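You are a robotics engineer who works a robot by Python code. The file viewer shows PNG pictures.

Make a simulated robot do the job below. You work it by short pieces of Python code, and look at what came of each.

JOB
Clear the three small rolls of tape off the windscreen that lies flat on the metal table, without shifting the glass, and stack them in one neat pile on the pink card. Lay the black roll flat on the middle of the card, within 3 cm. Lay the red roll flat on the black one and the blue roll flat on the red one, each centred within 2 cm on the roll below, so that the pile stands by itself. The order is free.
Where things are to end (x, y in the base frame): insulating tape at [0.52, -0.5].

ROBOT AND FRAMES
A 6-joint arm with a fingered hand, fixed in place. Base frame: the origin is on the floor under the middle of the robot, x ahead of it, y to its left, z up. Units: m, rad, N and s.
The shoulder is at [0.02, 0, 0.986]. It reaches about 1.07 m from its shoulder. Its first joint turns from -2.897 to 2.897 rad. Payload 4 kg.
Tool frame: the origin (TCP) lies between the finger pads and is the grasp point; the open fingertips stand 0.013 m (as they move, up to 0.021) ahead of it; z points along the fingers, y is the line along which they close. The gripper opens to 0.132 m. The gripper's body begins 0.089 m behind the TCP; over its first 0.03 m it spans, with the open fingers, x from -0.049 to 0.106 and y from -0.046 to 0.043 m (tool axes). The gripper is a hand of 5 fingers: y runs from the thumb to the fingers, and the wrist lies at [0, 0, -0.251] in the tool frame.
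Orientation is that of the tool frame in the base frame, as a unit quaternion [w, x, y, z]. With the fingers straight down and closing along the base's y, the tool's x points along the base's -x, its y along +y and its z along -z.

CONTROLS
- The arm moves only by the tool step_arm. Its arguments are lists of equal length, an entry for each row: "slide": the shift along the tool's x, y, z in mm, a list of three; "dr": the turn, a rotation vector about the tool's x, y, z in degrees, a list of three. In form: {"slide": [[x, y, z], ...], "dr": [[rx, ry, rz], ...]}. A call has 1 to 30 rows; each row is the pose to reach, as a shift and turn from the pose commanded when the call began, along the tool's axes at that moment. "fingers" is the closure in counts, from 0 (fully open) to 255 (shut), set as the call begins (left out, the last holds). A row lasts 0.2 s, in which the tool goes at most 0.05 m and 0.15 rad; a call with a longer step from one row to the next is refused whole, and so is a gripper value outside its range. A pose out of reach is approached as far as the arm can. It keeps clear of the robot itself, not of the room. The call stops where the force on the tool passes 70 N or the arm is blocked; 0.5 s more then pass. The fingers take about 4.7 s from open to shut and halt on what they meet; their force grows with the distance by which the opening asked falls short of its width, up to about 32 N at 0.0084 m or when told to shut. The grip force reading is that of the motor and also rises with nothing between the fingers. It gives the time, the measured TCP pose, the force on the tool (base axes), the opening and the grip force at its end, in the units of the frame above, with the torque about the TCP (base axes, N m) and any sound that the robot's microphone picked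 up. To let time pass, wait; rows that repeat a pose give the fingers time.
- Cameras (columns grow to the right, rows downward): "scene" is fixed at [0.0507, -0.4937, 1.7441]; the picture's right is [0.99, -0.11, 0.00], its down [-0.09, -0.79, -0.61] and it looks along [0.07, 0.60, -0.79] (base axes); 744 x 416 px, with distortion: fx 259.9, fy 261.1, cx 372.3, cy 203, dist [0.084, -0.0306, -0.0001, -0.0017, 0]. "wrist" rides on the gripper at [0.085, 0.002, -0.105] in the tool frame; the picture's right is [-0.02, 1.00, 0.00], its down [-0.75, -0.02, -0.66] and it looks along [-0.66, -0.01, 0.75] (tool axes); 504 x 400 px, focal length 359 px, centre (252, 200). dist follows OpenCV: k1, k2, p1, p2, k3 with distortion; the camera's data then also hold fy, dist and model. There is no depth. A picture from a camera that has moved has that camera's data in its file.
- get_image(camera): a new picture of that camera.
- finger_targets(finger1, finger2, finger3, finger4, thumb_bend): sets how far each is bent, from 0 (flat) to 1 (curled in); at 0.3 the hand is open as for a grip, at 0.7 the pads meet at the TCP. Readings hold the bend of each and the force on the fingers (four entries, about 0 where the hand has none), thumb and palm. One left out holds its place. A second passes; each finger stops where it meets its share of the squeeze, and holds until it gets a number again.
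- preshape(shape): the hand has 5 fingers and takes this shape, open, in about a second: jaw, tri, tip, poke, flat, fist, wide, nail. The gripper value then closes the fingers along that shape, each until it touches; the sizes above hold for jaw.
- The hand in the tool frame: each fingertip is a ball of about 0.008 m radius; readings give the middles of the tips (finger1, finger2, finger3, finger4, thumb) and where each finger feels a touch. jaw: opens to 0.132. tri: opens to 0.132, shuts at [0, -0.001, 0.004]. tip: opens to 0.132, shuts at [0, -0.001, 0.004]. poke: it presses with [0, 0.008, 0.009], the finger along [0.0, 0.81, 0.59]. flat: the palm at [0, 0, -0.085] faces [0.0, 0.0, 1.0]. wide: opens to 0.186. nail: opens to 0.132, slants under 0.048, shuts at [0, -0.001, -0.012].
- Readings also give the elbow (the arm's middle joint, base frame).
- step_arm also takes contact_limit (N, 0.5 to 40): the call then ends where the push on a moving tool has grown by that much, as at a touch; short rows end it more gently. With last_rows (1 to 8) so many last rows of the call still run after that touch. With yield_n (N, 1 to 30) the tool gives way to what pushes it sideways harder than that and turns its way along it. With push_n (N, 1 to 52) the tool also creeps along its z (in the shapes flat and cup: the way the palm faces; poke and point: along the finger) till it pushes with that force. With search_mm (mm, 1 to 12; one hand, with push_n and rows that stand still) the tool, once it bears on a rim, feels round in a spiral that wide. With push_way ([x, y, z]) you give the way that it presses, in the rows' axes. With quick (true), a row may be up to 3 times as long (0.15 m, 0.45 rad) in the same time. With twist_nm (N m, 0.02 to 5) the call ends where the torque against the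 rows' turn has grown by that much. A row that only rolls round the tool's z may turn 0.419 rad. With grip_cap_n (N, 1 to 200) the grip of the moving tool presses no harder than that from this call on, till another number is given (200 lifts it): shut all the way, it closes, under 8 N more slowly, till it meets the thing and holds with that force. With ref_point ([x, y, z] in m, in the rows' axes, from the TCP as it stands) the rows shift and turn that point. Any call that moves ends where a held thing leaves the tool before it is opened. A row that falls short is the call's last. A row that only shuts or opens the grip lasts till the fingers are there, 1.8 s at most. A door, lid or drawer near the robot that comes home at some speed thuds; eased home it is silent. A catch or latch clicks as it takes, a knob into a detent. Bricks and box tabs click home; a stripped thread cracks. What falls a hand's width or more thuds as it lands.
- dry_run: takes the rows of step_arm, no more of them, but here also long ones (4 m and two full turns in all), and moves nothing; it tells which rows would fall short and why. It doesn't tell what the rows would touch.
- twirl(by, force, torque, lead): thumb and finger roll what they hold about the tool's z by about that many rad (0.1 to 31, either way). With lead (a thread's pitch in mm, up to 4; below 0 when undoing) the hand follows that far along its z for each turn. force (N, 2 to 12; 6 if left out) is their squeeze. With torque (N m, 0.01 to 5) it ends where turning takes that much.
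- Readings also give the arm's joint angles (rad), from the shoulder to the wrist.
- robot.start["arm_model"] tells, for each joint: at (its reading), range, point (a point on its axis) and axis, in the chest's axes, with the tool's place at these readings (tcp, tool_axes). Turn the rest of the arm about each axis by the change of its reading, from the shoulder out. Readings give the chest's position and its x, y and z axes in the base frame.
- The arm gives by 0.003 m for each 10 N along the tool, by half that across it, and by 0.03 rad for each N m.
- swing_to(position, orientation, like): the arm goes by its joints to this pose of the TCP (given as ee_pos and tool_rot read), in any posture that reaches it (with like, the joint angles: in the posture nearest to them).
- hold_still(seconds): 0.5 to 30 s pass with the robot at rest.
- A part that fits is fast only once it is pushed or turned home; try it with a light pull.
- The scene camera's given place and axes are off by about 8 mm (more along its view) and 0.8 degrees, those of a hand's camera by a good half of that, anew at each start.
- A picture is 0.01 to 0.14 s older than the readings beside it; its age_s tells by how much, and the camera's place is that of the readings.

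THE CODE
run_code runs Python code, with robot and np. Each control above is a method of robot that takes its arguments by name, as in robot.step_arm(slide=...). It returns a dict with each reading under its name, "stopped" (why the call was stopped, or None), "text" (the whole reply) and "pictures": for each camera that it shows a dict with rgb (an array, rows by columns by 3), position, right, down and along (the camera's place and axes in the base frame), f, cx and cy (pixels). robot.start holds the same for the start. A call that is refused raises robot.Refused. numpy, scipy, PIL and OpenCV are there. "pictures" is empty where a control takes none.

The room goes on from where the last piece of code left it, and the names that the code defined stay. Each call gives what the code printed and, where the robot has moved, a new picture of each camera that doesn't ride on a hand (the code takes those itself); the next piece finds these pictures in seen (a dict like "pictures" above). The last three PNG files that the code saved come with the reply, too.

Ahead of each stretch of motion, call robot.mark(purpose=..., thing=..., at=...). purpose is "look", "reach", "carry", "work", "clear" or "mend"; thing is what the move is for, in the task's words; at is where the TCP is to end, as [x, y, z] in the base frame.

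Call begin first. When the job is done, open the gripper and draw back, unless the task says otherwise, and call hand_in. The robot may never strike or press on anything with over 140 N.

Request:
begin()

```text
The code runs in /workdir/runs/start0.
clock: 0.0
ee_pos: [0.3462, 0.1538, 1.2972]
tool_rot: [0.0, 0.0, 1.0, 0.0]
contact_force: [0.9, -0.3, 0.2]
ft_torque: [0.03, -0.03, 0.0]
finger_gap: 0.132
gripper_force: 0.0
shape: jaw
bend: [0.3, 0.3, 0.3, 0.3, 0.3]
finger forces: [0.0, 0.1, 0.0, 0.0, 0.1, 0.0]
fingertips: [[0.0342, 0.0743, 0.0048], [0.0118, 0.0743, 0.005], [-0.0129, 0.0738, 0.0051], [-0.0345, 0.0746, 0.0049], [0.0003, -0.0762, 0.0033]]
joint angles: [-0.438, -0.051, 0.0, 1.433, 0.0, 1.759, -1.133]
elbow: [0.0364, 0.0075, 1.443]
chest position: [0.0008, -0.0002, 0.9851]
chest axes: [[1.0, 0.0, 0.0], [0.0, 1.0, 0.0], [0.0, 0.0, 1.0]]
at 0 s; pictures: scene
```

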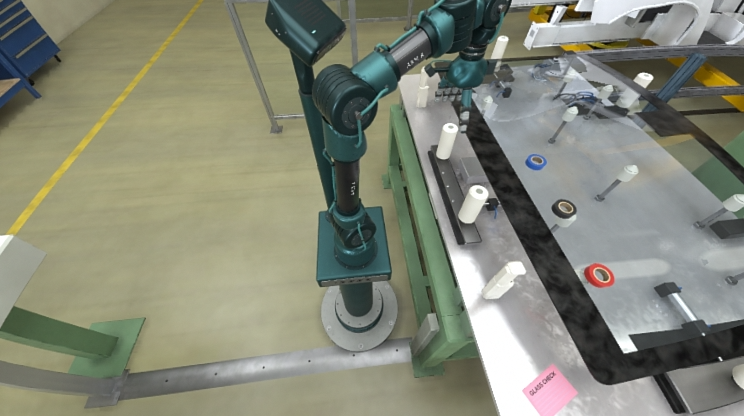

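```python
from PIL import Image
import cv2
print(robot.start.keys())
for k,v in robot.start.items():
    if k not in('pictures','text'): print(k,v)
S=robot.start['pictures']['scene']
print({k:v for k,v in S.items() if k!='rgb'})
im=Image.fromarray(S['rgb'])
im.crop((400,0,744,416)).resize((344*3,416*3),Image.LANCZOS).save('s0.png')
w=robot.get_image(camera='wrist')
W=w['pictures']['wrist']
print({k:v for k,v in W.items() if k!='rgb'})
Image.fromarray(W['rgb']).resize((1008,800),Image.LANCZOS).save('w0.png')
```

```text
dict_keys(['stopped', 'text', 'clock', 'ee_pos', 'tool_rot', 'contact_force', 'ft_torque', 'finger_gap', 'gripper_force', 'shape', 'bend', 'finger forces', 'fingertips', 'joint angles', 'elbow', 'chest position', 'chest axes', 'pictures', 'arm_model'])
stopped None
clock 0.0
ee_pos [0.3462, 0.1538, 1.2972]
tool_rot [0.0, 0.0, 1.0, 0.0]
contact_force [0.9, -0.3, 0.2]
ft_torque [0.03, -0.03, 0.0]
finger_gap 0.132
gripper_force 0.0
shape jaw
bend [0.3, 0.3, 0.3, 0.3, 0.3]
finger forces [0.0, 0.1, 0.0, 0.0, 0.1, 0.0]
fingertips [[0.0342, 0.0743, 0.0048], [0.0118, 0.0743, 0.005], [-0.0129, 0.0738, 0.0051], [-0.0345, 0.0746, 0.0049], [0.0003, -0.0762, 0.0033]]
joint angles [-0.438, -0.051, 0.0, 1.433, 0.0, 1.759, -1.133]
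elbow [0.0364, 0.0075, 1.443]
chest position [0.0008, -0.0002, 0.9851]
chest axes [[1.0, 0.0, 0.0], [0.0, 1.0, 0.0], [0.0, 0.0, 1.0]]
arm_model {'at': [-0.4379, -0.05114, 0.0, 1.43379, -0.0007, 1.75894, -1.13202], 'range': [[-2.86234, 2.86234], [-1.46608, 2.05949], [0.0, 0.0], [0.03491, 2.56563], [-1.46608, 1.46608], [-2.00713, 2.00713], [-3.00197, 3.00197]], 'point': [[0.02, 0.0, -0.1761], [0.02, 0.0, 0.0], [0.0137, -0.003, 0.1362], [0.0354, 0.0072, 0.4562], [0.2717, 0.1179, 0.5469], [0.3464, 0.1529, 0.5627], [0.3464, 0.1529, 0.4927]], 'axis': [[0.0, 0.0, -1.0], [-0.4241, 0.9056, 0.0], [0.0, 0.0, 0.0], [-0.4241, 0.9056, 0.0], [0.1694, 0.0794, -0.9823], [-0.4248, 0.9053, -0.0001], [0.0002, -0.0001, -1.0]], 'slides': [False, False, False, False, False, False, False], 'tcp': [0.3465, 0.1529, 0.3113], 'tool_axes': [[-1.0, 0.0, -0.0002], [0.0, 1.0, -0.0001], [0.0002, -0.0001, -1.0]]}
{'position': array([ 0.0507, -0.4937,  1.7441]), 'right': array([ 0.9938, -0.1113,  0.    ]), 'down': array([-0.0885, -0.7899, -0.6068]), 'along': array([ 0.0676,  0.603 , -0.7949]), 'f': 259.9, 'cx': 372.3, 'cy': 203.0, 'fy': 261.1, 'dist': array([ 0.084 , -0.0306, -0.0001, -0.0017,  0.    ]), 'model': 'radial', 'age_s': 0.084}
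{'position': array([0.2612, 0.155 , 1.4   ]), 'right': array([ 2.050e-02,  9.998e-01, -2.000e-04]), 'down': array([ 0.7513, -0.0153,  0.6598]), 'along': array([ 0.6596, -0.0136, -0.7515]), 'f': 359.3, 'cx': 252.0, 'cy': 200.0, 'age_s': 0.092}
at 0 s; pictures: s0.png, w0.png
```

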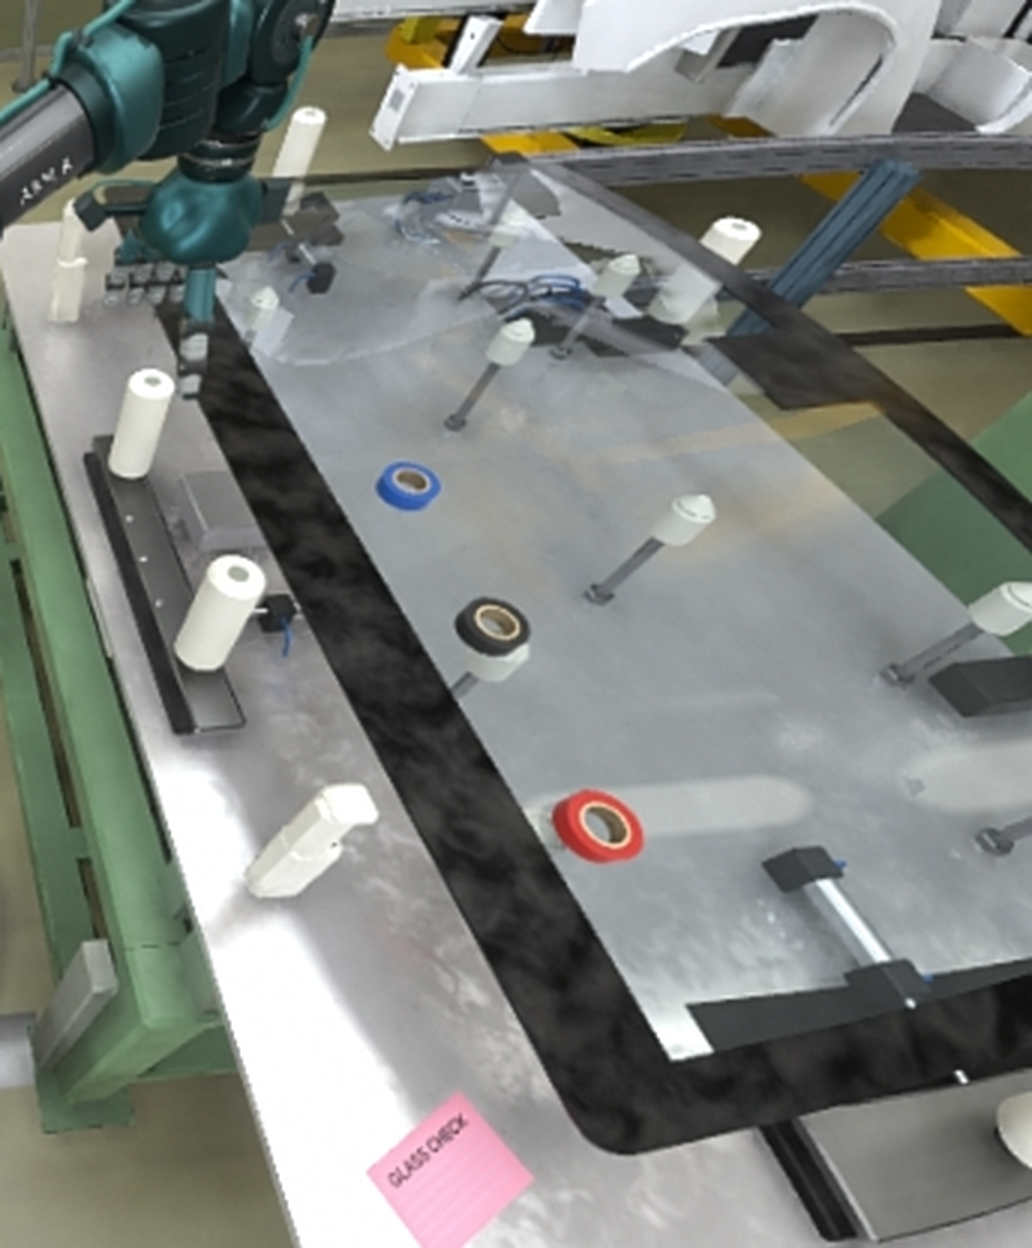

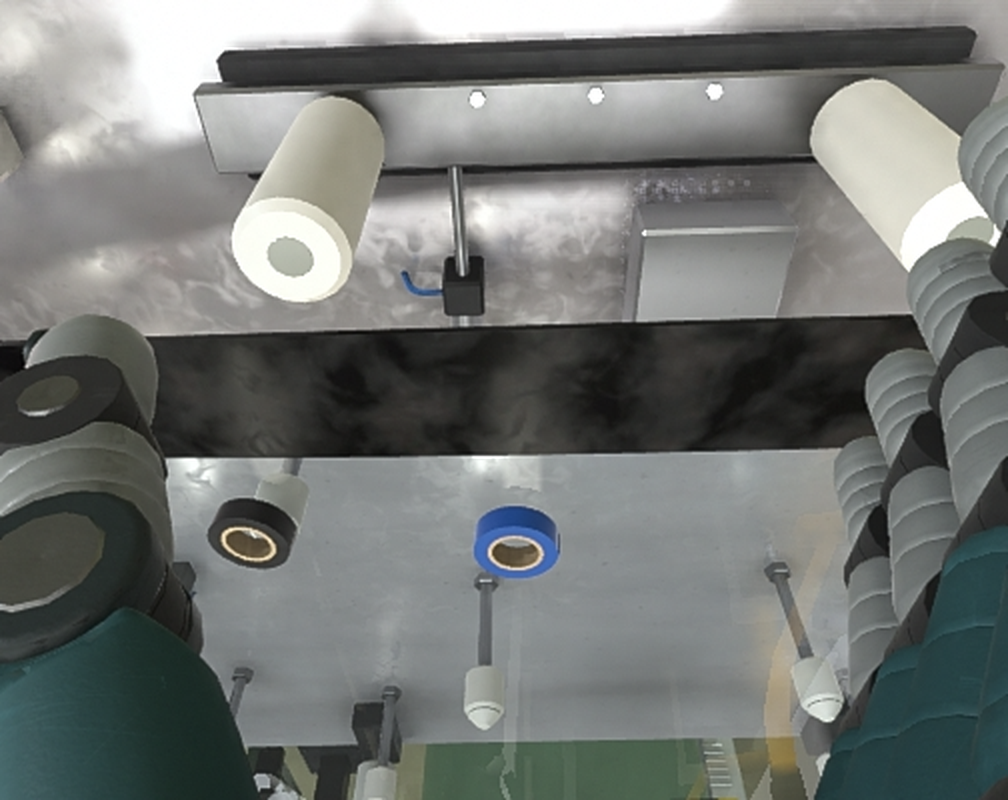

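```python
def ray(P,u,v):
    if 'dist' in P and P.get('dist') is not None:
        K=np.array([[P['f'],0,P['cx']],[0,P.get('fy',P['f']),P['cy']],[0,0,1]])
        x,y=cv2.undistortPointsIter(np.array([[[u,v]]],float),K,np.array(P['dist'],float),None,None,(3,100,1e-9))[0,0]
    else:
        x=(u-P['cx'])/P['f'];y=(v-P['cy'])/P['f']
    d=np.array(P['along'])+x*np.array(P['right'])+y*np.array(P['down'])
    return np.array(P['position']),d/np.linalg.norm(d)
def proj(P,X):
    X=np.atleast_2d(X)-np.array(P['position'])
    z=X@np.array(P['along']);x=X@np.array(P['right'])/z;y=X@np.array(P['down'])/z
    if P.get('dist') is not None:
        k1,k2,p1,p2,k3=P['dist'];r2=x*x+y*y;g=1+k1*r2+k2*r2**2+k3*r2**3
        x,y=x*g+2*p1*x*y+p2*(r2+2*x*x),y*g+p1*(r2+2*y*y)+2*p2*x*y
    return np.c_[P['cx']+P['f']*x,P['cy']+P.get('fy',P['f'])*y]
def onz(P,u,v,z):
    o,d=ray(P,u,v);return o+d*(z-o[2])/d[2]
def tri(*rs):
    A=np.zeros((3,3));b=np.zeros(3)
    for o,d in rs:
        M=np.eye(3)-np.outer(d,d);A+=M;b+=M@o
    X=np.linalg.solve(A,b)
    return X,[round(float(np.linalg.norm(np.cross(X-o,d))),4) for o,d in rs]
def zoom(P,u,v,h=25,k=10):
    u=int(round(u));v=int(round(v))
    return Image.fromarray(P['rgb']).crop((u-h,v-h,u+h,v+h)).resize((2*h*k,2*h*k),Image.BICUBIC)
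def sheet(ims,name,cols=3):
    w=max(i.width for i in ims);h=max(i.height for i in ims)
    o=Image.new('RGB',(w*cols,h*((len(ims)+cols-1)//cols)))
    for n,i in enumerate(ims):o.paste(i,((n%cols)*w,(n//cols)*h))
    o.save(name)
np.set_printoptions(precision=4,suppress=True)
for n,s,w_ in [('blue',(536.3,160.3),(258.5,276)),('black',(565.3,207.3),(124.5,271.5)),('post',(479.7,191),(145.5,128)),('pinbase',(599.3,198.3),(243,291)),('pintop',(633.3,168.3),(242.5,362))]:
    print(n,tri(ray(S,*s),ray(W,*w_)))
sheet([zoom(S,536,162,25,8),zoom(S,564,209,25,8),zoom(S,600,275,25,8),zoom(W,258,272,25,8),zoom(W,126,267,25,8),zoom(S,550,385,40,5)],'z.png')
```

```text
blue (array([0.7318, 0.1565, 1.0528]), [0.0037, 0.0037])
black (array([ 0.72  , -0.0558,  1.0498]), [0.0037, 0.0037])
post (array([0.4671, 0.034 , 1.0574]), [0.0095, 0.0095])
pinbase (array([1.1002, 0.1141, 0.8278]), [0.0043, 0.0043])
pintop (array([1.1032, 0.1146, 1.0145]), [0.0023, 0.0023])
at 0 s; pictures: z.png
```

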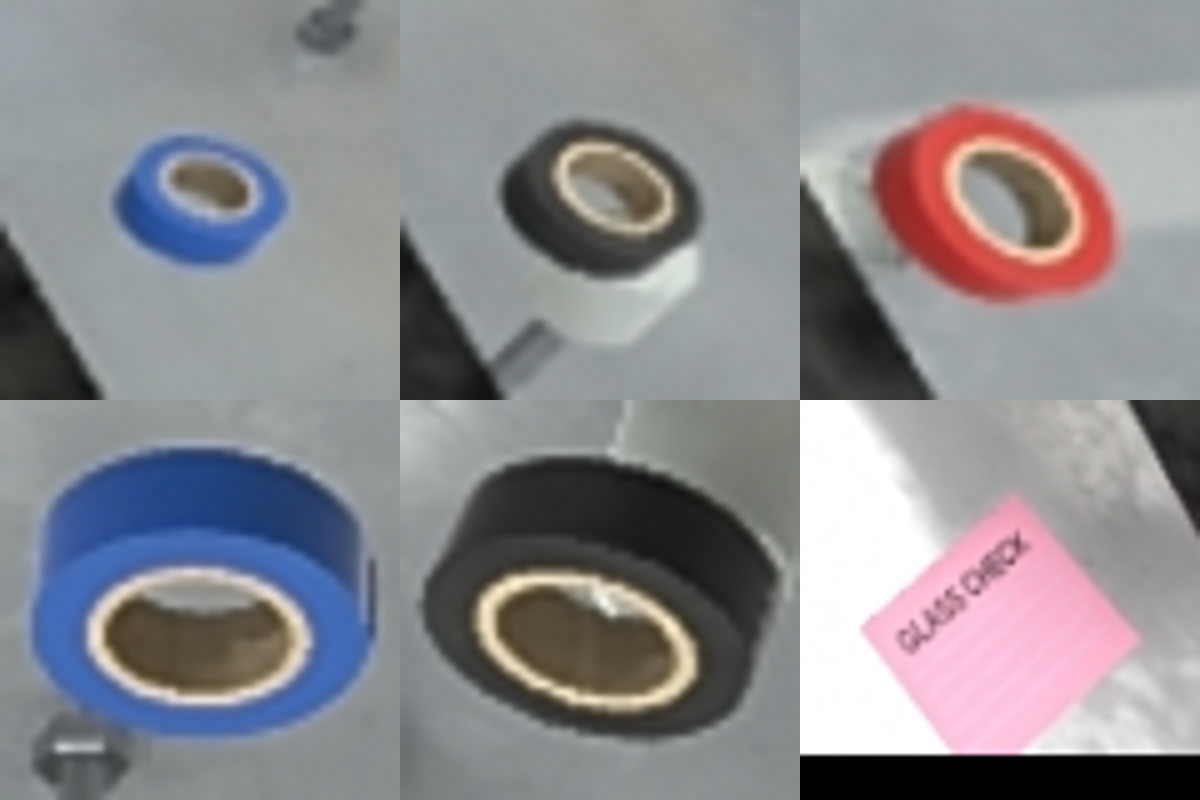

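```python
for z in (0.80,0.82,0.84,0.86,0.88,0.9):
    print(z,[onz(S,*p,z)[:2] for p in [(550,391.6),(553,363.6),(522,390.6),(578.2,392.6)]])
for z in (1.03,1.05):
    print('rolls',z,[onz(S,*p,z)[:2] for p in [(537,160.2),(565.8,207.4),(601.8,275)]],[onz(W,*p,z)[:2] for p in [(258,276.5),(124.3,272)]])
for z in (1.0,1.03):
    print('glass edge',z,[onz(S,400+p[0]/3,p[1]/3,z)[:2] for p in [(200,400),(300,610),(430,860),(560,1110),(590,1145),(630,1153),(760,1125),(1030,1060)]])
    print([onz(W,p[0]/2,p[1]/2,z)[:2] for p in [(160,338),(500,326),(900,316),(170,457),(500,454),(830,449)]])
for n,s,w_ in [('post2 top',(450.3,127),(481,115)),('screw1',(400+159/3,603/3),(238.5,49.5)),('screw2',(400+143/3,559/3),(298,47.5)),('screw3',(400+129/3,518/3),(357,45.5)),('sensor',(400+281/3,607/3),(232,146)),('pinbase2',(400+455/3,424/3),(389,285)),('pintop2',(400+522/3,324/3),(413,359)),('platecorner',(400+243/3,723/3),(108,86))]:
    print(n,tri(ray(S,*s),ray(W,*w_)))
for z in (0.83,0.85): print('stop base',onz(S,400+275/3,878/3,z))
for z in (0.98,1.0,1.03,1.05): print('stop top',onz(S,400+348/3,803/3,z))
```

```text
0.8 [array([ 0.5614, -0.5046]), array([ 0.6063, -0.4414]), array([ 0.4836, -0.4951]), array([ 0.6393, -0.5143])]
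0.82 [array([ 0.5506, -0.5044]), array([ 0.5945, -0.4426]), array([ 0.4744, -0.495 ]), array([ 0.6268, -0.5139])]
0.84 [array([ 0.5397, -0.5041]), array([ 0.5828, -0.4437]), array([ 0.4653, -0.495 ]), array([ 0.6143, -0.5134])]
0.86 [array([ 0.5289, -0.5039]), array([ 0.571 , -0.4448]), array([ 0.4561, -0.495 ]), array([ 0.6019, -0.513 ])]
0.88 [array([ 0.5181, -0.5037]), array([ 0.5592, -0.4459]), array([ 0.4469, -0.4949]), array([ 0.5894, -0.5126])]
0.9 [array([ 0.5073, -0.5034]), array([ 0.5475, -0.447 ]), array([ 0.4378, -0.4949]), array([ 0.5769, -0.5121])]
rolls 1.03 [array([0.7622, 0.1817]), array([ 0.7457, -0.0414]), array([ 0.713 , -0.2694])] [array([0.7577, 0.1549]), array([ 0.7409, -0.0673])]
rolls 1.05 [array([0.7423, 0.1628]), array([ 0.7262, -0.0541]), array([ 0.6944, -0.2756])] [array([0.7308, 0.1549]), array([ 0.715 , -0.0553])]
glass edge 1.0 [array([0.5742, 0.4093]), array([0.5635, 0.0189]), array([ 0.5611, -0.2767]), array([ 0.5591, -0.4717]), array([ 0.568 , -0.4951]), array([ 0.5949, -0.5028]), array([ 0.7061, -0.4971]), array([ 0.969 , -0.4896])]
[array([ 0.5507, -0.0879]), array([0.5454, 0.1464]), array([0.5426, 0.4152]), array([ 0.6673, -0.1194]), array([0.6692, 0.1434]), array([0.6689, 0.4035])]
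glass edge 1.03 [array([0.5531, 0.3729]), array([ 0.5428, -0.0018]), array([ 0.5405, -0.2855]), array([ 0.5386, -0.4726]), array([ 0.5472, -0.495 ]), array([ 0.5729, -0.5024]), array([ 0.6797, -0.4969]), array([ 0.9319, -0.4898])]
[array([ 0.529 , -0.0697]), array([0.524 , 0.1471]), array([0.5215, 0.3957]), array([ 0.6368, -0.0988]), array([0.6386, 0.1443]), array([0.6383, 0.3848])]
post2 top (array([0.4752, 0.4076, 1.0379]), [0.0147, 0.0147])
screw1 (array([0.4458, 0.1304, 0.8848]), [0.0116, 0.0116])
screw2 (array([0.447 , 0.2137, 0.8817]), [0.0129, 0.0129])
screw3 (array([0.4473, 0.2954, 0.8826]), [0.0145, 0.0145])
sensor (array([0.6156, 0.1125, 0.8695]), [0.0119, 0.0119])
pinbase2 (array([1.1417, 0.5346, 0.7864]), [0.0058, 0.0058])
pintop2 (array([1.1245, 0.5232, 1.0019]), [0.0019, 0.0019])
platecorner (array([ 0.4908, -0.0651,  0.8896]), [0.0095, 0.0095])
stop base [ 0.4946 -0.2307  0.83  ]
stop base [ 0.4849 -0.2364  0.85  ]
stop top [ 0.5241 -0.2083  0.98  ]
stop top [ 0.5117 -0.2158  1.    ]
stop top [ 0.4931 -0.227   1.03  ]
stop top [ 0.4807 -0.2345  1.05  ]
at 0 s; pictures: none, as the robot has not moved
```

```python
from PIL import ImageDraw
def grid(P,u0,v0,u1,v1,k,name=None,step=10,pts=None):
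    im=Image.fromarray(P['rgb']).crop((u0,v0,u1,v1)).resize(((u1-u0)*k,(v1-v0)*k),Image.BICUBIC)
    d=ImageDraw.Draw(im)
    for u in range((u0//step+1)*step,u1,step):
        d.line([((u-u0)*k,0),((u-u0)*k,8)],fill=(255,0,0));d.text(((u-u0)*k+2,8),str(u),fill=(255,0,0))
    for v in range((v0//step+1)*step,v1,step):
        d.line([(0,(v-v0)*k),(8,(v-v0)*k)],fill=(255,0,0));d.text((10,(v-v0)*k-5),str(v),fill=(255,0,0))
    for u in range((u0//step+1)*step,u1,step):
        for v in range((v0//step+1)*step,v1,step):
            d.ellipse([(u-u0)*k-1,(v-v0)*k-1,(u-u0)*k+1,(v-v0)*k+1],fill=(255,0,0))
    if pts is not None:
        for u,v in pts: d.ellipse([(u-u0)*k-2,(v-v0)*k-2,(u-u0)*k+2,(v-v0)*k+2],fill=(0,255,0))
    if name: im.save(name)
    return im
grid(S,410,110,540,260,8,'a.png')
grid(S,470,250,700,416,6,'b.png')
R0=np.diag([-1,1,-1.])
tips=np.array(robot.start['ee_pos'])+np.array(robot.start['fingertips'])@R0.T
jp=np.array(robot.start['arm_model']['point'])+np.array([0,0,0.986])
grid(S,300,0,540,360,4,'c.png',step=20,pts=proj(S,np.r_[tips,jp,[[0,0,0]]]))
```

```text
at 0 s; pictures: a.png, b.png, c.png
```

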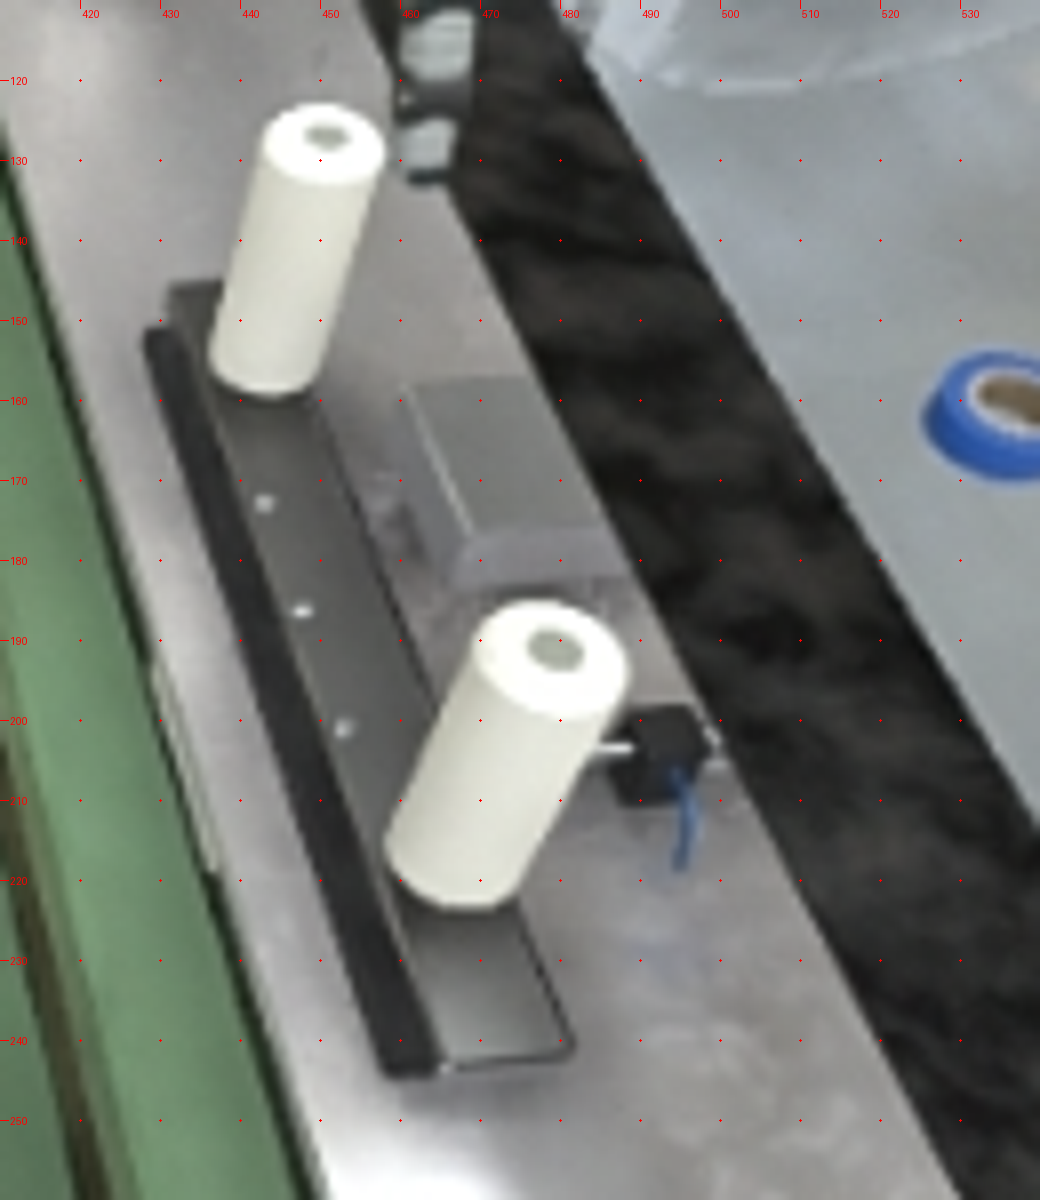

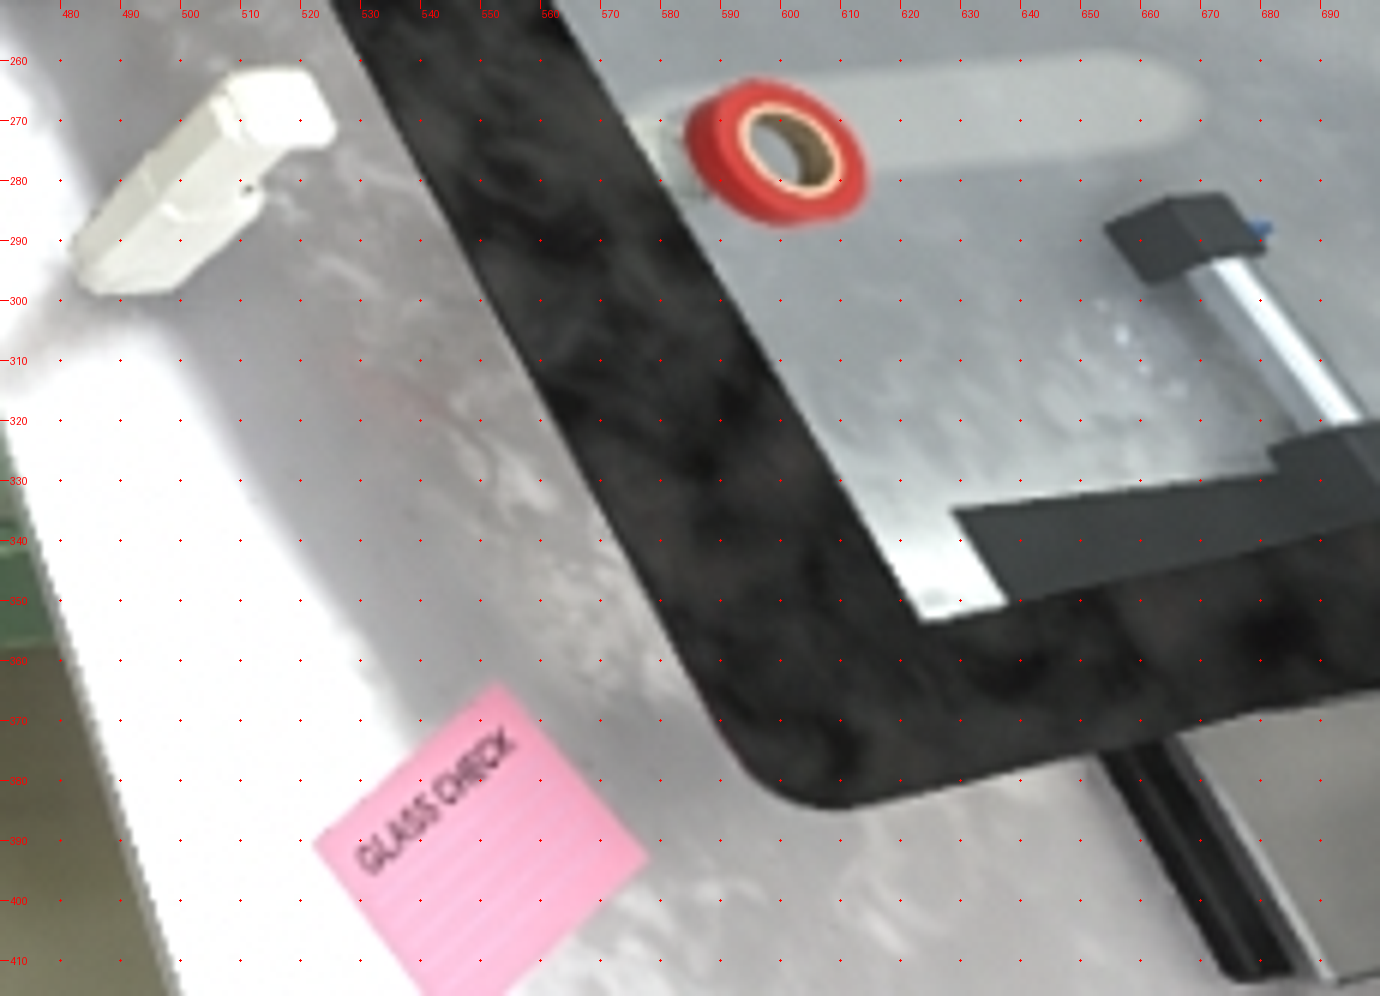

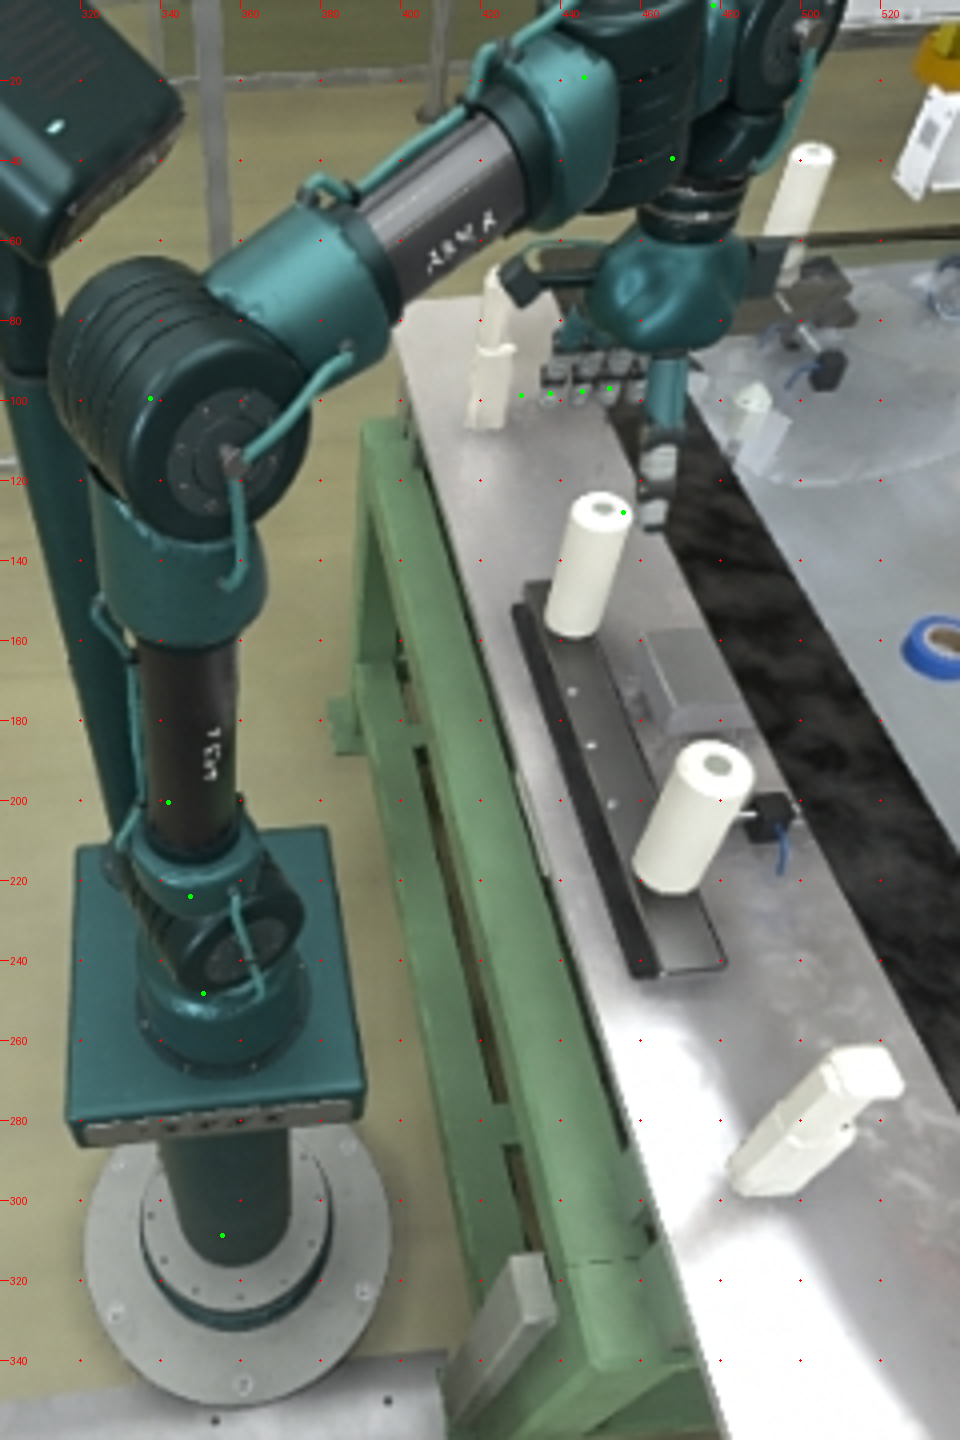

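```python
from scipy.spatial.transform import Rotation as Rot, Slerp
from scipy.optimize import least_squares
def q2R(q): return Rot.from_quat([q[1],q[2],q[3],q[0]]).as_matrix()
def R2q(R):
    x,y,z,w=Rot.from_matrix(R).as_quat();return [w,x,y,z]
W['R']=q2R(w['tool_rot']);W['p']=np.array(w['ee_pos'])
views={'S':S,'W0':W}
def corr(P,c):
    Q=dict(P)
    B=np.c_[P['right'],P['down'],P['along']]
    Q['position']=np.array(P['position'])+B@c[:3]
    B2=B@Rot.from_rotvec(c[3:]).as_matrix()
    Q['right'],Q['down'],Q['along']=B2.T
    return Q
obs={'blue':{'S':(537,160.2),'W0':(258,276.5)},'black':{'S':(565.8,207.4),'W0':(124.3,272)},
'post':{'S':(479.5,191.2),'W0':(145.5,128.3)},'pinbase':{'S':(599.3,198.3),'W0':(243,291)},'pintop':{'S':(634,167.5),'W0':(242.5,362.5)},
'screw1':{'S':(453,201),'W0':(238.5,49.5)},'screw2':{'S':(447.8,186.3),'W0':(298,47.7)},'screw3':{'S':(443,172.8),'W0':(357,45.7)},
'pc1':{'S':(482,241.3),'W0':(108.5,86)},'pc2':{'S':(465.6,243.2),'W0':(97,47.5)},'box1':{'S':(469.3,177),'W0':(321.5,117)},'box2':{'S':(461,158),'W0':(397,114.5)},
'pinbase2':{'S':(551.7,141.3),'W0':(389,285)},'pintop2':{'S':(574,107.5),'W0':(413.5,359)}}
ctrl=[('S',tips[0],(437.2,99.3),1.0),('S',tips[1],(444.7,98.8),1.0),('S',tips[2],(452.2,98.3),1.0),('S',tips[4],(463.4,129.8),1.0),('S',np.array([0,0,0.01]),(359.5,310.5),2.0)]
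def BA(verbose=True):
    names=[n for n in obs if len(obs[n])>1]
    X0=[tri(*[ray(views[k],*uv) for k,uv in obs[n].items()])[0] for n in names]
    def cams(x): return {k:corr(P,x[:6] if k.startswith('S') else x[6:12]) for k,P in views.items()}
    def res(x):
        C=cams(x);r=[x[:3]/np.array([.007,.007,.012]),x[3:6]/np.radians(.8),x[6:9]/np.array([.004,.004,.006]),x[9:12]/np.radians(.45)]
        for i,n in enumerate(names):
            for k,uv in obs[n].items(): r.append((proj(C[k],x[12+3*i:15+3*i])[0]-uv)/(0.6 if k.startswith('S') else 1.0))
        for k,X,uv,s in ctrl: r.append((proj(C[k],X)[0]-uv)/s)
        return np.concatenate(r)
    o=least_squares(res,np.r_[np.zeros(12),np.ravel(X0)],loss='soft_l1',f_scale=2)
    cov=np.linalg.inv(o.jac.T@o.jac);sd=np.sqrt(np.diag(cov))
    C=cams(o.x);X={n:o.x[12+3*i:15+3*i] for i,n in enumerate(names)}
    if verbose:
        print('scene',o.x[:3],np.degrees(o.x[3:6]),'wrist',o.x[6:9],np.degrees(o.x[9:12]),'cost',o.cost)
        for i,n in enumerate(names): print(n,X[n],sd[12+3*i:15+3*i],{k:np.round(proj(C[k],X[n])[0]-uv,1).tolist() for k,uv in obs[n].items()})
    return o.x[:6],o.x[6:12],C,X
cS,cW,C,X=BA()
Sc=C['S'];Wc=C['W0']
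for z in (0.82,0.84,0.86,0.88):
    print(z,[onz(Sc,*p,z)[:2] for p in [(550,391.6),(553,363.6),(522,390.6),(578.2,392.6)]])
for z in (1.0,1.03):
    print('glass edge',z,[onz(Sc,400+p[0]/3,p[1]/3,z)[:2] for p in [(200,400),(300,610),(430,860),(560,1110),(590,1145),(630,1153),(760,1125),(1030,1060)]])
    print([onz(Wc,p[0]/2,p[1]/2,z)[:2] for p in [(160,338),(500,326),(900,316),(170,457),(500,454),(830,449)]])
```

```text
Traceback (most recent call last):
  File "code5", line 7, in <module>
    W['R']=q2R(w['tool_rot']);W['p']=np.array(w['ee_pos'])
               ~^^^^^^^^^^^^
KeyError: 'tool_rot'
at 0 s; pictures: none, as the robot has not moved
```

```python
views={'S':S,'W0':W}
def corr(P,c):
    Q=dict(P)
    B=np.c_[P['right'],P['down'],P['along']]
    Q['position']=np.array(P['position'])+B@c[:3]
    B2=B@Rot.from_rotvec(c[3:]).as_matrix()
    Q['right'],Q['down'],Q['along']=B2.T
    return Q
obs={'blue':{'S':(537,160.2),'W0':(258,276.5)},'black':{'S':(565.8,207.4),'W0':(124.3,272)},
'post':{'S':(479.5,191.2),'W0':(145.5,128.3)},'pinbase':{'S':(599.3,198.3),'W0':(243,291)},'pintop':{'S':(634,167.5),'W0':(242.5,362.5)},
'screw1':{'S':(453,201),'W0':(238.5,49.5)},'screw2':{'S':(447.8,186.3),'W0':(298,47.7)},'screw3':{'S':(443,172.8),'W0':(357,45.7)},
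'pc1':{'S':(482,241.3),'W0':(108.5,86)},'pc2':{'S':(465.6,243.2),'W0':(97,47.5)},'box1':{'S':(469.3,177),'W0':(321.5,117)},'box2':{'S':(461,158),'W0':(397,114.5)},
'pinbase2':{'S':(551.7,141.3),'W0':(389,285)},'pintop2':{'S':(574,107.5),'W0':(413.5,359)}}
ctrl=[('S',tips[0],(437.2,99.3),1.0),('S',tips[1],(444.7,98.8),1.0),('S',tips[2],(452.2,98.3),1.0),('S',tips[4],(463.4,129.8),1.0),('S',np.array([0,0,0.01]),(359.5,310.5),2.0)]
def BA(verbose=True):
    names=[n for n in obs if len(obs[n])>1]
    X0=[tri(*[ray(views[k],*uv) for k,uv in obs[n].items()])[0] for n in names]
    def cams(x): return {k:corr(P,x[:6] if k.startswith('S') else x[6:12]) for k,P in views.items()}
    def res(x):
        C=cams(x);r=[x[:3]/np.array([.007,.007,.012]),x[3:6]/np.radians(.8),x[6:9]/np.array([.004,.004,.006]),x[9:12]/np.radians(.45)]
        for i,n in enumerate(names):
            for k,uv in obs[n].items(): r.append((proj(C[k],x[12+3*i:15+3*i])[0]-uv)/(0.6 if k.startswith('S') else 1.0))
        for k,X,uv,s in ctrl: r.append((proj(C[k],X)[0]-uv)/s)
        return np.concatenate(r)
    o=least_squares(res,np.r_[np.zeros(12),np.ravel(X0)],loss='soft_l1',f_scale=2)
    cov=np.linalg.inv(o.jac.T@o.jac);sd=np.sqrt(np.diag(cov))
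    C=cams(o.x);X={n:o.x[12+3*i:15+3*i] for i,n in enumerate(names)}
    if verbose:
        print('scene',o.x[:3],np.degrees(o.x[3:6]),'wrist',o.x[6:9],np.degrees(o.x[9:12]),'cost',o.cost)
        for i,n in enumerate(names): print(n,X[n],sd[12+3*i:15+3*i],{k:np.round(proj(C[k],X[n])[0]-uv,1).tolist() for k,uv in obs[n].items()})
    return o.x[:6],o.x[6:12],C,X
cS,cW,C,X=BA()
Sc=C['S'];Wc=C['W0']
for z in (0.82,0.84,0.86,0.88):
    print(z,[onz(Sc,*p,z)[:2] for p in [(550,391.6),(553,363.6),(522,390.6),(578.2,392.6)]])
for z in (1.0,1.03):
    print('glass edge',z,[onz(Sc,400+p[0]/3,p[1]/3,z)[:2] for p in [(200,400),(300,610),(430,860),(560,1110),(590,1145),(630,1153),(760,1125),(1030,1060)]])
    print([onz(Wc,p[0]/2,p[1]/2,z)[:2] for p in [(160,338),(500,326),(900,316),(170,457),(500,454),(830,449)]])
```

```text
scene [-0.0023 -0.0021  0.0049] [ 0.0755 -0.9454 -0.6721] wrist [-0.0015  0.0009  0.0067] [ 0.0195 -0.0856  0.394 ] cost 5.654335943562946
blue [0.6928 0.1517 1.0772] [0.0075 0.0053 0.0069] {'S': [0.1, -0.1], 'W0': [-0.0, -0.2]}
black [ 0.6939 -0.047   1.0636] [0.0074 0.0046 0.0071] {'S': [0.1, -0.1], 'W0': [-0.0, -0.2]}
post [0.4522 0.0396 1.0678] [0.0043 0.0041 0.0062] {'S': [-0.1, 0.0], 'W0': [0.0, 0.1]}
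pinbase [1.0346 0.112  0.8668] [0.0149 0.0072 0.0123] {'S': [-0.1, 0.1], 'W0': [0.0, 0.2]}
pintop [1.0371 0.1129 1.0436] [0.0138 0.0067 0.0091] {'S': [0.2, -0.4], 'W0': [-0.3, -0.8]}
screw1 [0.432  0.1324 0.8989] [0.0047 0.005  0.009 ] {'S': [0.2, -0.0], 'W0': [0.0, -0.1]}
screw2 [0.4323 0.2124 0.8981] [0.0049 0.0058 0.0096] {'S': [0.1, -0.0], 'W0': [0.0, -0.1]}
screw3 [0.4316 0.291  0.899 ] [0.0052 0.0071 0.0104] {'S': [0.1, -0.0], 'W0': [0.0, -0.0]}
pc1 [ 0.4796 -0.0575  0.8984] [0.0054 0.0045 0.0089] {'S': [-0.8, 0.2], 'W0': [-0.0, 0.9]}
pc2 [ 0.4249 -0.0579  0.8956] [0.0048 0.0044 0.0088] {'S': [0.4, -0.1], 'W0': [0.0, -0.4]}
box1 [0.5364 0.2542 0.899 ] [0.0066 0.0066 0.0102] {'S': [-0.2, 0.1], 'W0': [-0.0, 0.2]}
box2 [0.5306 0.3649 0.9081] [0.0074 0.0089 0.0115] {'S': [-0.2, 0.1], 'W0': [-0.0, 0.2]}
pinbase2 [1.0311 0.479  0.8602] [0.0184 0.0135 0.0149] {'S': [-0.1, 0.3], 'W0': [0.1, 0.4]}
pintop2 [1.017  0.4707 1.0527] [0.0157 0.0117 0.0099] {'S': [0.0, -0.0], 'W0': [-0.0, -0.0]}
0.82 [array([ 0.5406, -0.488 ]), array([ 0.583 , -0.4258]), array([ 0.465 , -0.4802]), array([ 0.6162, -0.496 ])]
0.84 [array([ 0.5299, -0.488 ]), array([ 0.5714, -0.4271]), array([ 0.4559, -0.4804]), array([ 0.6039, -0.4958])]
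0.86 [array([ 0.5192, -0.488 ]), array([ 0.5598, -0.4285]), array([ 0.4469, -0.4806]), array([ 0.5916, -0.4957])]
0.88 [array([ 0.5086, -0.4881]), array([ 0.5482, -0.4299]), array([ 0.4379, -0.4808]), array([ 0.5793, -0.4955])]
glass edge 1.0 [array([0.548 , 0.4209]), array([0.5443, 0.0319]), array([ 0.5473, -0.2621]), array([ 0.5488, -0.4558]), array([ 0.558 , -0.4788]), array([ 0.5847, -0.486 ]), array([ 0.6943, -0.4782]), array([ 0.953 , -0.4657])]
[array([ 0.5502, -0.0867]), array([0.547 , 0.1445]), array([0.5466, 0.4108]), array([ 0.6649, -0.1183]), array([0.6693, 0.1408]), array([0.6715, 0.3984])]
glass edge 1.03 [array([0.5278, 0.3841]), array([0.5243, 0.0108]), array([ 0.5271, -0.2713]), array([ 0.5286, -0.4572]), array([ 0.5374, -0.4792]), array([ 0.563 , -0.4861]), array([ 0.6682, -0.4786]), array([ 0.9164, -0.4667])]
[array([ 0.5287, -0.0685]), array([0.5257, 0.1452]), array([0.5253, 0.3913]), array([ 0.6347, -0.0977]), array([0.6388, 0.1418]), array([0.6407, 0.3798])]
at 0 s; pictures: none, as the robot has not moved
```

```python
from scipy.interpolate import CubicSpline, PchipInterpolator
def RT(yaw,tilt,roll=0): return Rot.from_euler('ZYX',[yaw,-tilt,roll],degrees=True).as_matrix()@R0
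st={'p':np.array(robot.start['ee_pos']),'R':R0.copy(),'r':robot.start}
def rows(poses):
    p0,Rr=st['p'],st['R']
    return dict(slide=[(Rr.T@(p-p0)*1000).tolist() for p,R in poses],dr=[np.degrees(Rot.from_matrix(Rr.T@R).as_rotvec()).tolist() for p,R in poses])
for yaw in (0,15,25,35):
    r=robot.dry_run(**rows([(np.array([0.66,-0.047,1.18]),RT(0,15)),(np.array([0.69,-0.047,1.07]),RT(0,15)),(np.array([0.6,-0.25,1.16]),RT(yaw/2,15)),(np.array([0.43,-0.53,1.13]),RT(yaw,15)),(np.array([0.51,-0.51,0.885]),RT(yaw,15))]))
    print(yaw,r['text'])
```

```text
0 would fall short: row 1, 2, 3, 4, 5 (row 1: joint 4 at its end (1 is at the shoulder); short by 0.159 m and 0.122 rad; another posture of the arm reaches the last pose)
fingertips at the last pose, as now bent (base frame): [[0.478, -0.437, 0.871], [0.5, -0.437, 0.877], [0.523, -0.437, 0.883], [0.545, -0.437, 0.889], [0.511, -0.587, 0.882]]
15 would fall short: row 1, 2, 3, 4, 5 (row 1: joint 4 at its end (1 is at the shoulder); short by 0.159 m and 0.122 rad; another posture of the arm reaches the last pose)
fingertips at the last pose, as now bent (base frame): [[0.46, -0.448, 0.871], [0.481, -0.442, 0.877], [0.504, -0.436, 0.883], [0.525, -0.43, 0.889], [0.531, -0.584, 0.882]]
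25 would fall short: row 1, 2, 3, 4, 5 (row 1: joint 4 at its end (1 is at the shoulder); short by 0.159 m and 0.122 rad; another posture of the arm reaches the last pose)
fingertips at the last pose, as now bent (base frame): [[0.45, -0.458, 0.871], [0.47, -0.448, 0.877], [0.491, -0.438, 0.883], [0.511, -0.429, 0.889], [0.543, -0.579, 0.882]]
35 would fall short: row 1, 2, 3, 4, 5 (row 1: joint 4 at its end (1 is at the shoulder); short by 0.159 m and 0.122 rad; another posture of the arm reaches the last pose)
fingertips at the last pose, as now bent (base frame): [[0.441, -0.469, 0.871], [0.459, -0.456, 0.877], [0.478, -0.443, 0.883], [0.497, -0.43, 0.889], [0.555, -0.573, 0.882]]
at 0 s; pictures: scene
```

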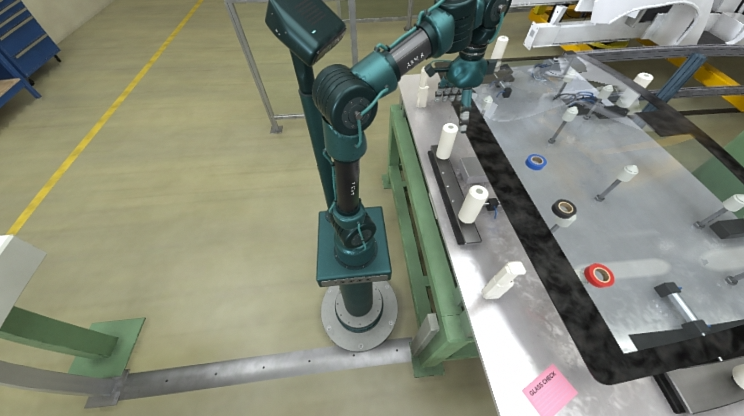

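```python
AM=robot.start['arm_model'];J=[0,1,3,4,5,6]
q00=np.array(AM['at'])[J];PT=np.array(AM['point'])[J]+[0,0,0.986];AX=np.array(AM['axis'])[J];AX/=np.linalg.norm(AX,axis=1)[:,None]
RG=np.array(AM['range'])[J];T0=np.array(AM['tcp'])+[0,0,0.986]
def fk(q):
    p=T0.copy();R=R0.copy()
    for i in range(5,-1,-1):
        M=Rot.from_rotvec(AX[i]*(q[i]-q00[i])).as_matrix();p=PT[i]+M@(p-PT[i]);R=M@R
    return p,R
def ik(p,R,q):
    def f(q):
        a,B=fk(q);return np.r_[a-p,0.3*Rot.from_matrix(R.T@B).as_rotvec()]
    o=least_squares(f,q);return o.x,np.linalg.norm(o.fun)
qg=np.array([0.07,0.45,1.4,0,1.0,-1.6])
for p,R in [([0.66,-0.047,1.18],RT(0,15)),([0.69,-0.047,1.07],RT(0,15)),([0.67,-0.26,1.07],RT(0,15)),([0.69,0.15,1.07],RT(10,18))]+[(pp,RT(y,t)) for y in (0,15,30) for t in (15,20) for pp in ([0.43,-0.53,1.13],[0.51,-0.51,0.885])]:
    q,e=ik(np.array(p),R,qg);print(p,Rot.from_matrix(R@R0).as_euler('ZYX',degrees=True).round(),q,round(e,4))
q1,e=ik(np.array([0.66,-0.047,1.18]),RT(0,15),qg)
s=np.linspace(0,1,15)[1:];s=(1-np.cos(np.pi*s))/2
path=[fk(q00+(q1-q00)*a) for a in s]
print(np.array([p for p,R in path]))
print(robot.dry_run(**rows(path))['text'])
```

```text
[0.66, -0.047, 1.18] [  0. -15.   0.] [ 0.0948  0.4127  1.1691 -0.0907  1.2979 -1.5749] 0.0
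[0.69, -0.047, 1.07] [  0. -15.   0.] [ 0.0835  0.4945  1.3406 -0.0428  1.0451 -1.6143] 0.0
[0.67, -0.26, 1.07] [  0. -15.   0.] [ 0.4526  0.5837  1.1859 -0.2637  1.1218 -1.7711] 0.0
[0.69, 0.15, 1.07] [ 10. -18.   0.] [-0.2304  0.5011  1.3397  0.0315  0.9867 -1.5438] 0.0
[0.43, -0.53, 1.13] [  0. -15.   0.] [ 1.114   0.6655  0.874  -1.1427  1.3159 -1.5357] 0.0079
[0.51, -0.51, 0.885] [  0. -15.   0.] [ 0.914   0.7664  1.3777 -0.3026  0.812  -2.2451] 0.0
[0.43, -0.53, 1.13] [  0. -20.   0.] [ 1.1528  0.6942  0.8225 -1.2944  1.2399 -1.4201] 0.0003
[0.51, -0.51, 0.885] [  0. -20.   0.] [ 0.9484  0.7504  1.4359 -0.3754  0.7103 -2.2378] 0.0
[0.43, -0.53, 1.13] [ 15. -15.  -0.] [ 1.125   0.6741  0.8805 -1.2113  1.3011 -1.7359] 0.0236
[0.51, -0.51, 0.885] [ 15. -15.  -0.] [ 0.9377  0.8038  1.304  -0.3974  0.8976 -2.4411] 0.0
[0.43, -0.53, 1.13] [ 15. -20.   0.] [ 1.1665  0.7106  0.8209 -1.3857  1.2162 -1.5972] 0.0202
[0.51, -0.51, 0.885] [ 15. -20.   0.] [ 0.9779  0.8001  1.3385 -0.4952  0.8219 -2.414 ] 0.0
[0.43, -0.53, 1.13] [ 30. -15.   0.] [ 1.1278  0.6778  0.8948 -1.2462  1.301  -1.9625] 0.0397
[0.51, -0.51, 0.885] [ 30. -15.   0.] [ 0.9543  0.8498  1.2121 -0.4959  0.9981 -2.6185] 0.0
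[0.43, -0.53, 1.13] [ 30. -20.   0.] [ 1.1712  0.721   0.8295 -1.4468  1.2101 -1.7962] 0.0409
[0.51, -0.51, 0.885] [ 30. -20.   0.] [ 0.9981  0.8632  1.2126 -0.6294  0.9514 -2.554 ] 0.0
[[ 0.3509  0.1523  1.2963]
 [ 0.3639  0.1503  1.2934]
 [ 0.3848  0.1462  1.2885]
 [ 0.4125  0.1389  1.2814]
 [ 0.4455  0.1275  1.2723]
 [ 0.4815  0.1115  1.2613]
 [ 0.5184  0.0908  1.2486]
 [ 0.5537  0.0662  1.235 ]
 [ 0.5855  0.0395  1.2212]
 [ 0.6124  0.0129  1.2081]
 [ 0.6334 -0.0112  1.1966]
 [ 0.6483 -0.0304  1.1876]
 [ 0.6571 -0.0427  1.1819]
 [ 0.66   -0.047   1.18  ]]
every row is in reach
fingertips at the last pose, as now bent (base frame): [[0.628, 0.026, 1.166], [0.65, 0.026, 1.172], [0.673, 0.026, 1.178], [0.695, 0.026, 1.184], [0.661, -0.124, 1.177]]
at 0 s; pictures: scene
```

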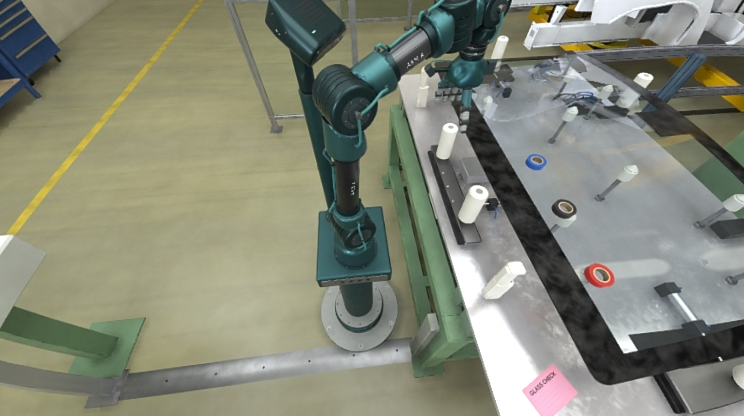

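```python
def go(poses,**kw):
    r=robot.step_arm(**rows(poses),**kw)
    st['r']=r
    if r['stopped']:
        st['p']=np.array(r['ee_pos']);st['R']=q2R(r['tool_rot'])
    else:
        st['p'],st['R']=np.array(poses[-1][0]),poses[-1][1]
    print(r['text']);print('cmd',st['p'],'meas rot',Rot.from_matrix(q2R(r['tool_rot'])@R0).as_euler('ZYX',degrees=True))
    return r
def tipsw(r=None):
    r=r or st['r'];return np.array(r['ee_pos'])+np.array(r['fingertips'])@q2R(r['tool_rot']).T
def snap(name):
    P=robot.get_image(camera='wrist')['pictures']['wrist'];views[name]=P
    grid(P,0,0,504,400,2,'w.png',step=50);return P
robot.mark(purpose='reach',thing='black roll of tape',at=[0.69,-0.047,1.07])
r=robot.preshape(shape='tri');print(r['fingertips'])
pg=np.array([0.669,-0.047,1.15])
q1,e=ik(pg,RT(0,15),qg)
s=np.linspace(0,1,16)[1:];s=(1-np.cos(np.pi*s))/2
path=[fk(q00+(q1-q00)*a) for a in s]
t=robot.dry_run(**rows(path))['text'];print(t)
if t.startswith('every row'):
    r=go(path,fingers=70);print(tipsw());snap('W1')
```

```text
[[0.0351, 0.1, -0.0097], [0.0118, 0.0743, 0.005], [-0.0129, 0.0738, 0.0051], [-0.0343, 0.0999, -0.0092], [0.0003, -0.0762, 0.0033]]
every row is in reach
fingertips at the last pose, as now bent (base frame): [[0.633, 0.052, 1.15], [0.659, 0.026, 1.142], [0.682, 0.026, 1.148], [0.7, 0.052, 1.168], [0.67, -0.124, 1.147]]
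clock: 4.5
ee_pos: [0.6687, -0.0475, 1.1496]
tool_rot: [0.131, 0.0, 0.991, 0.0]
contact_force: [0.1, -0.4, -0.1]
ft_torque: [0.01, 0.02, 0.02]
finger_gap: 0.0931
gripper_force: 0.2
shape: tri
bend: [0.01, 0.41, 0.41, 0.01, 0.42]
finger forces: [0.0, 0.0, 0.0, 0.0, 0.0, 0.0]
fingertips: [[0.0348, 0.1037, -0.012], [0.0121, 0.0563, 0.0044], [-0.0122, 0.0562, 0.006], [-0.0354, 0.1027, -0.0129], [-0.0012, -0.0578, 0.0035]]
joint angles: [0.093, 0.431, 0.0, 1.223, -0.07, 1.225, -1.592]
elbow: [0.2445, -0.0207, 1.382]
joints allow a turn about the tool's z of: [4.538, -1.396]
chest position: [0.0008, -0.0002, 0.9851]
chest axes: [[1.0, 0.0, 0.0], [0.0, 1.0, 0.0], [0.0, 0.0, 1.0]]
cmd [ 0.669 -0.047  1.15 ] meas rot [  0.     -15.0605   0.    ]
[[ 0.632   0.0562  1.1521]
 [ 0.6582  0.0088  1.1422]
 [ 0.682   0.0087  1.147 ]
 [ 0.6995  0.0552  1.1713]
 [ 0.6708 -0.1053  1.1465]]
at 4 s; pictures: scene, w.png
```

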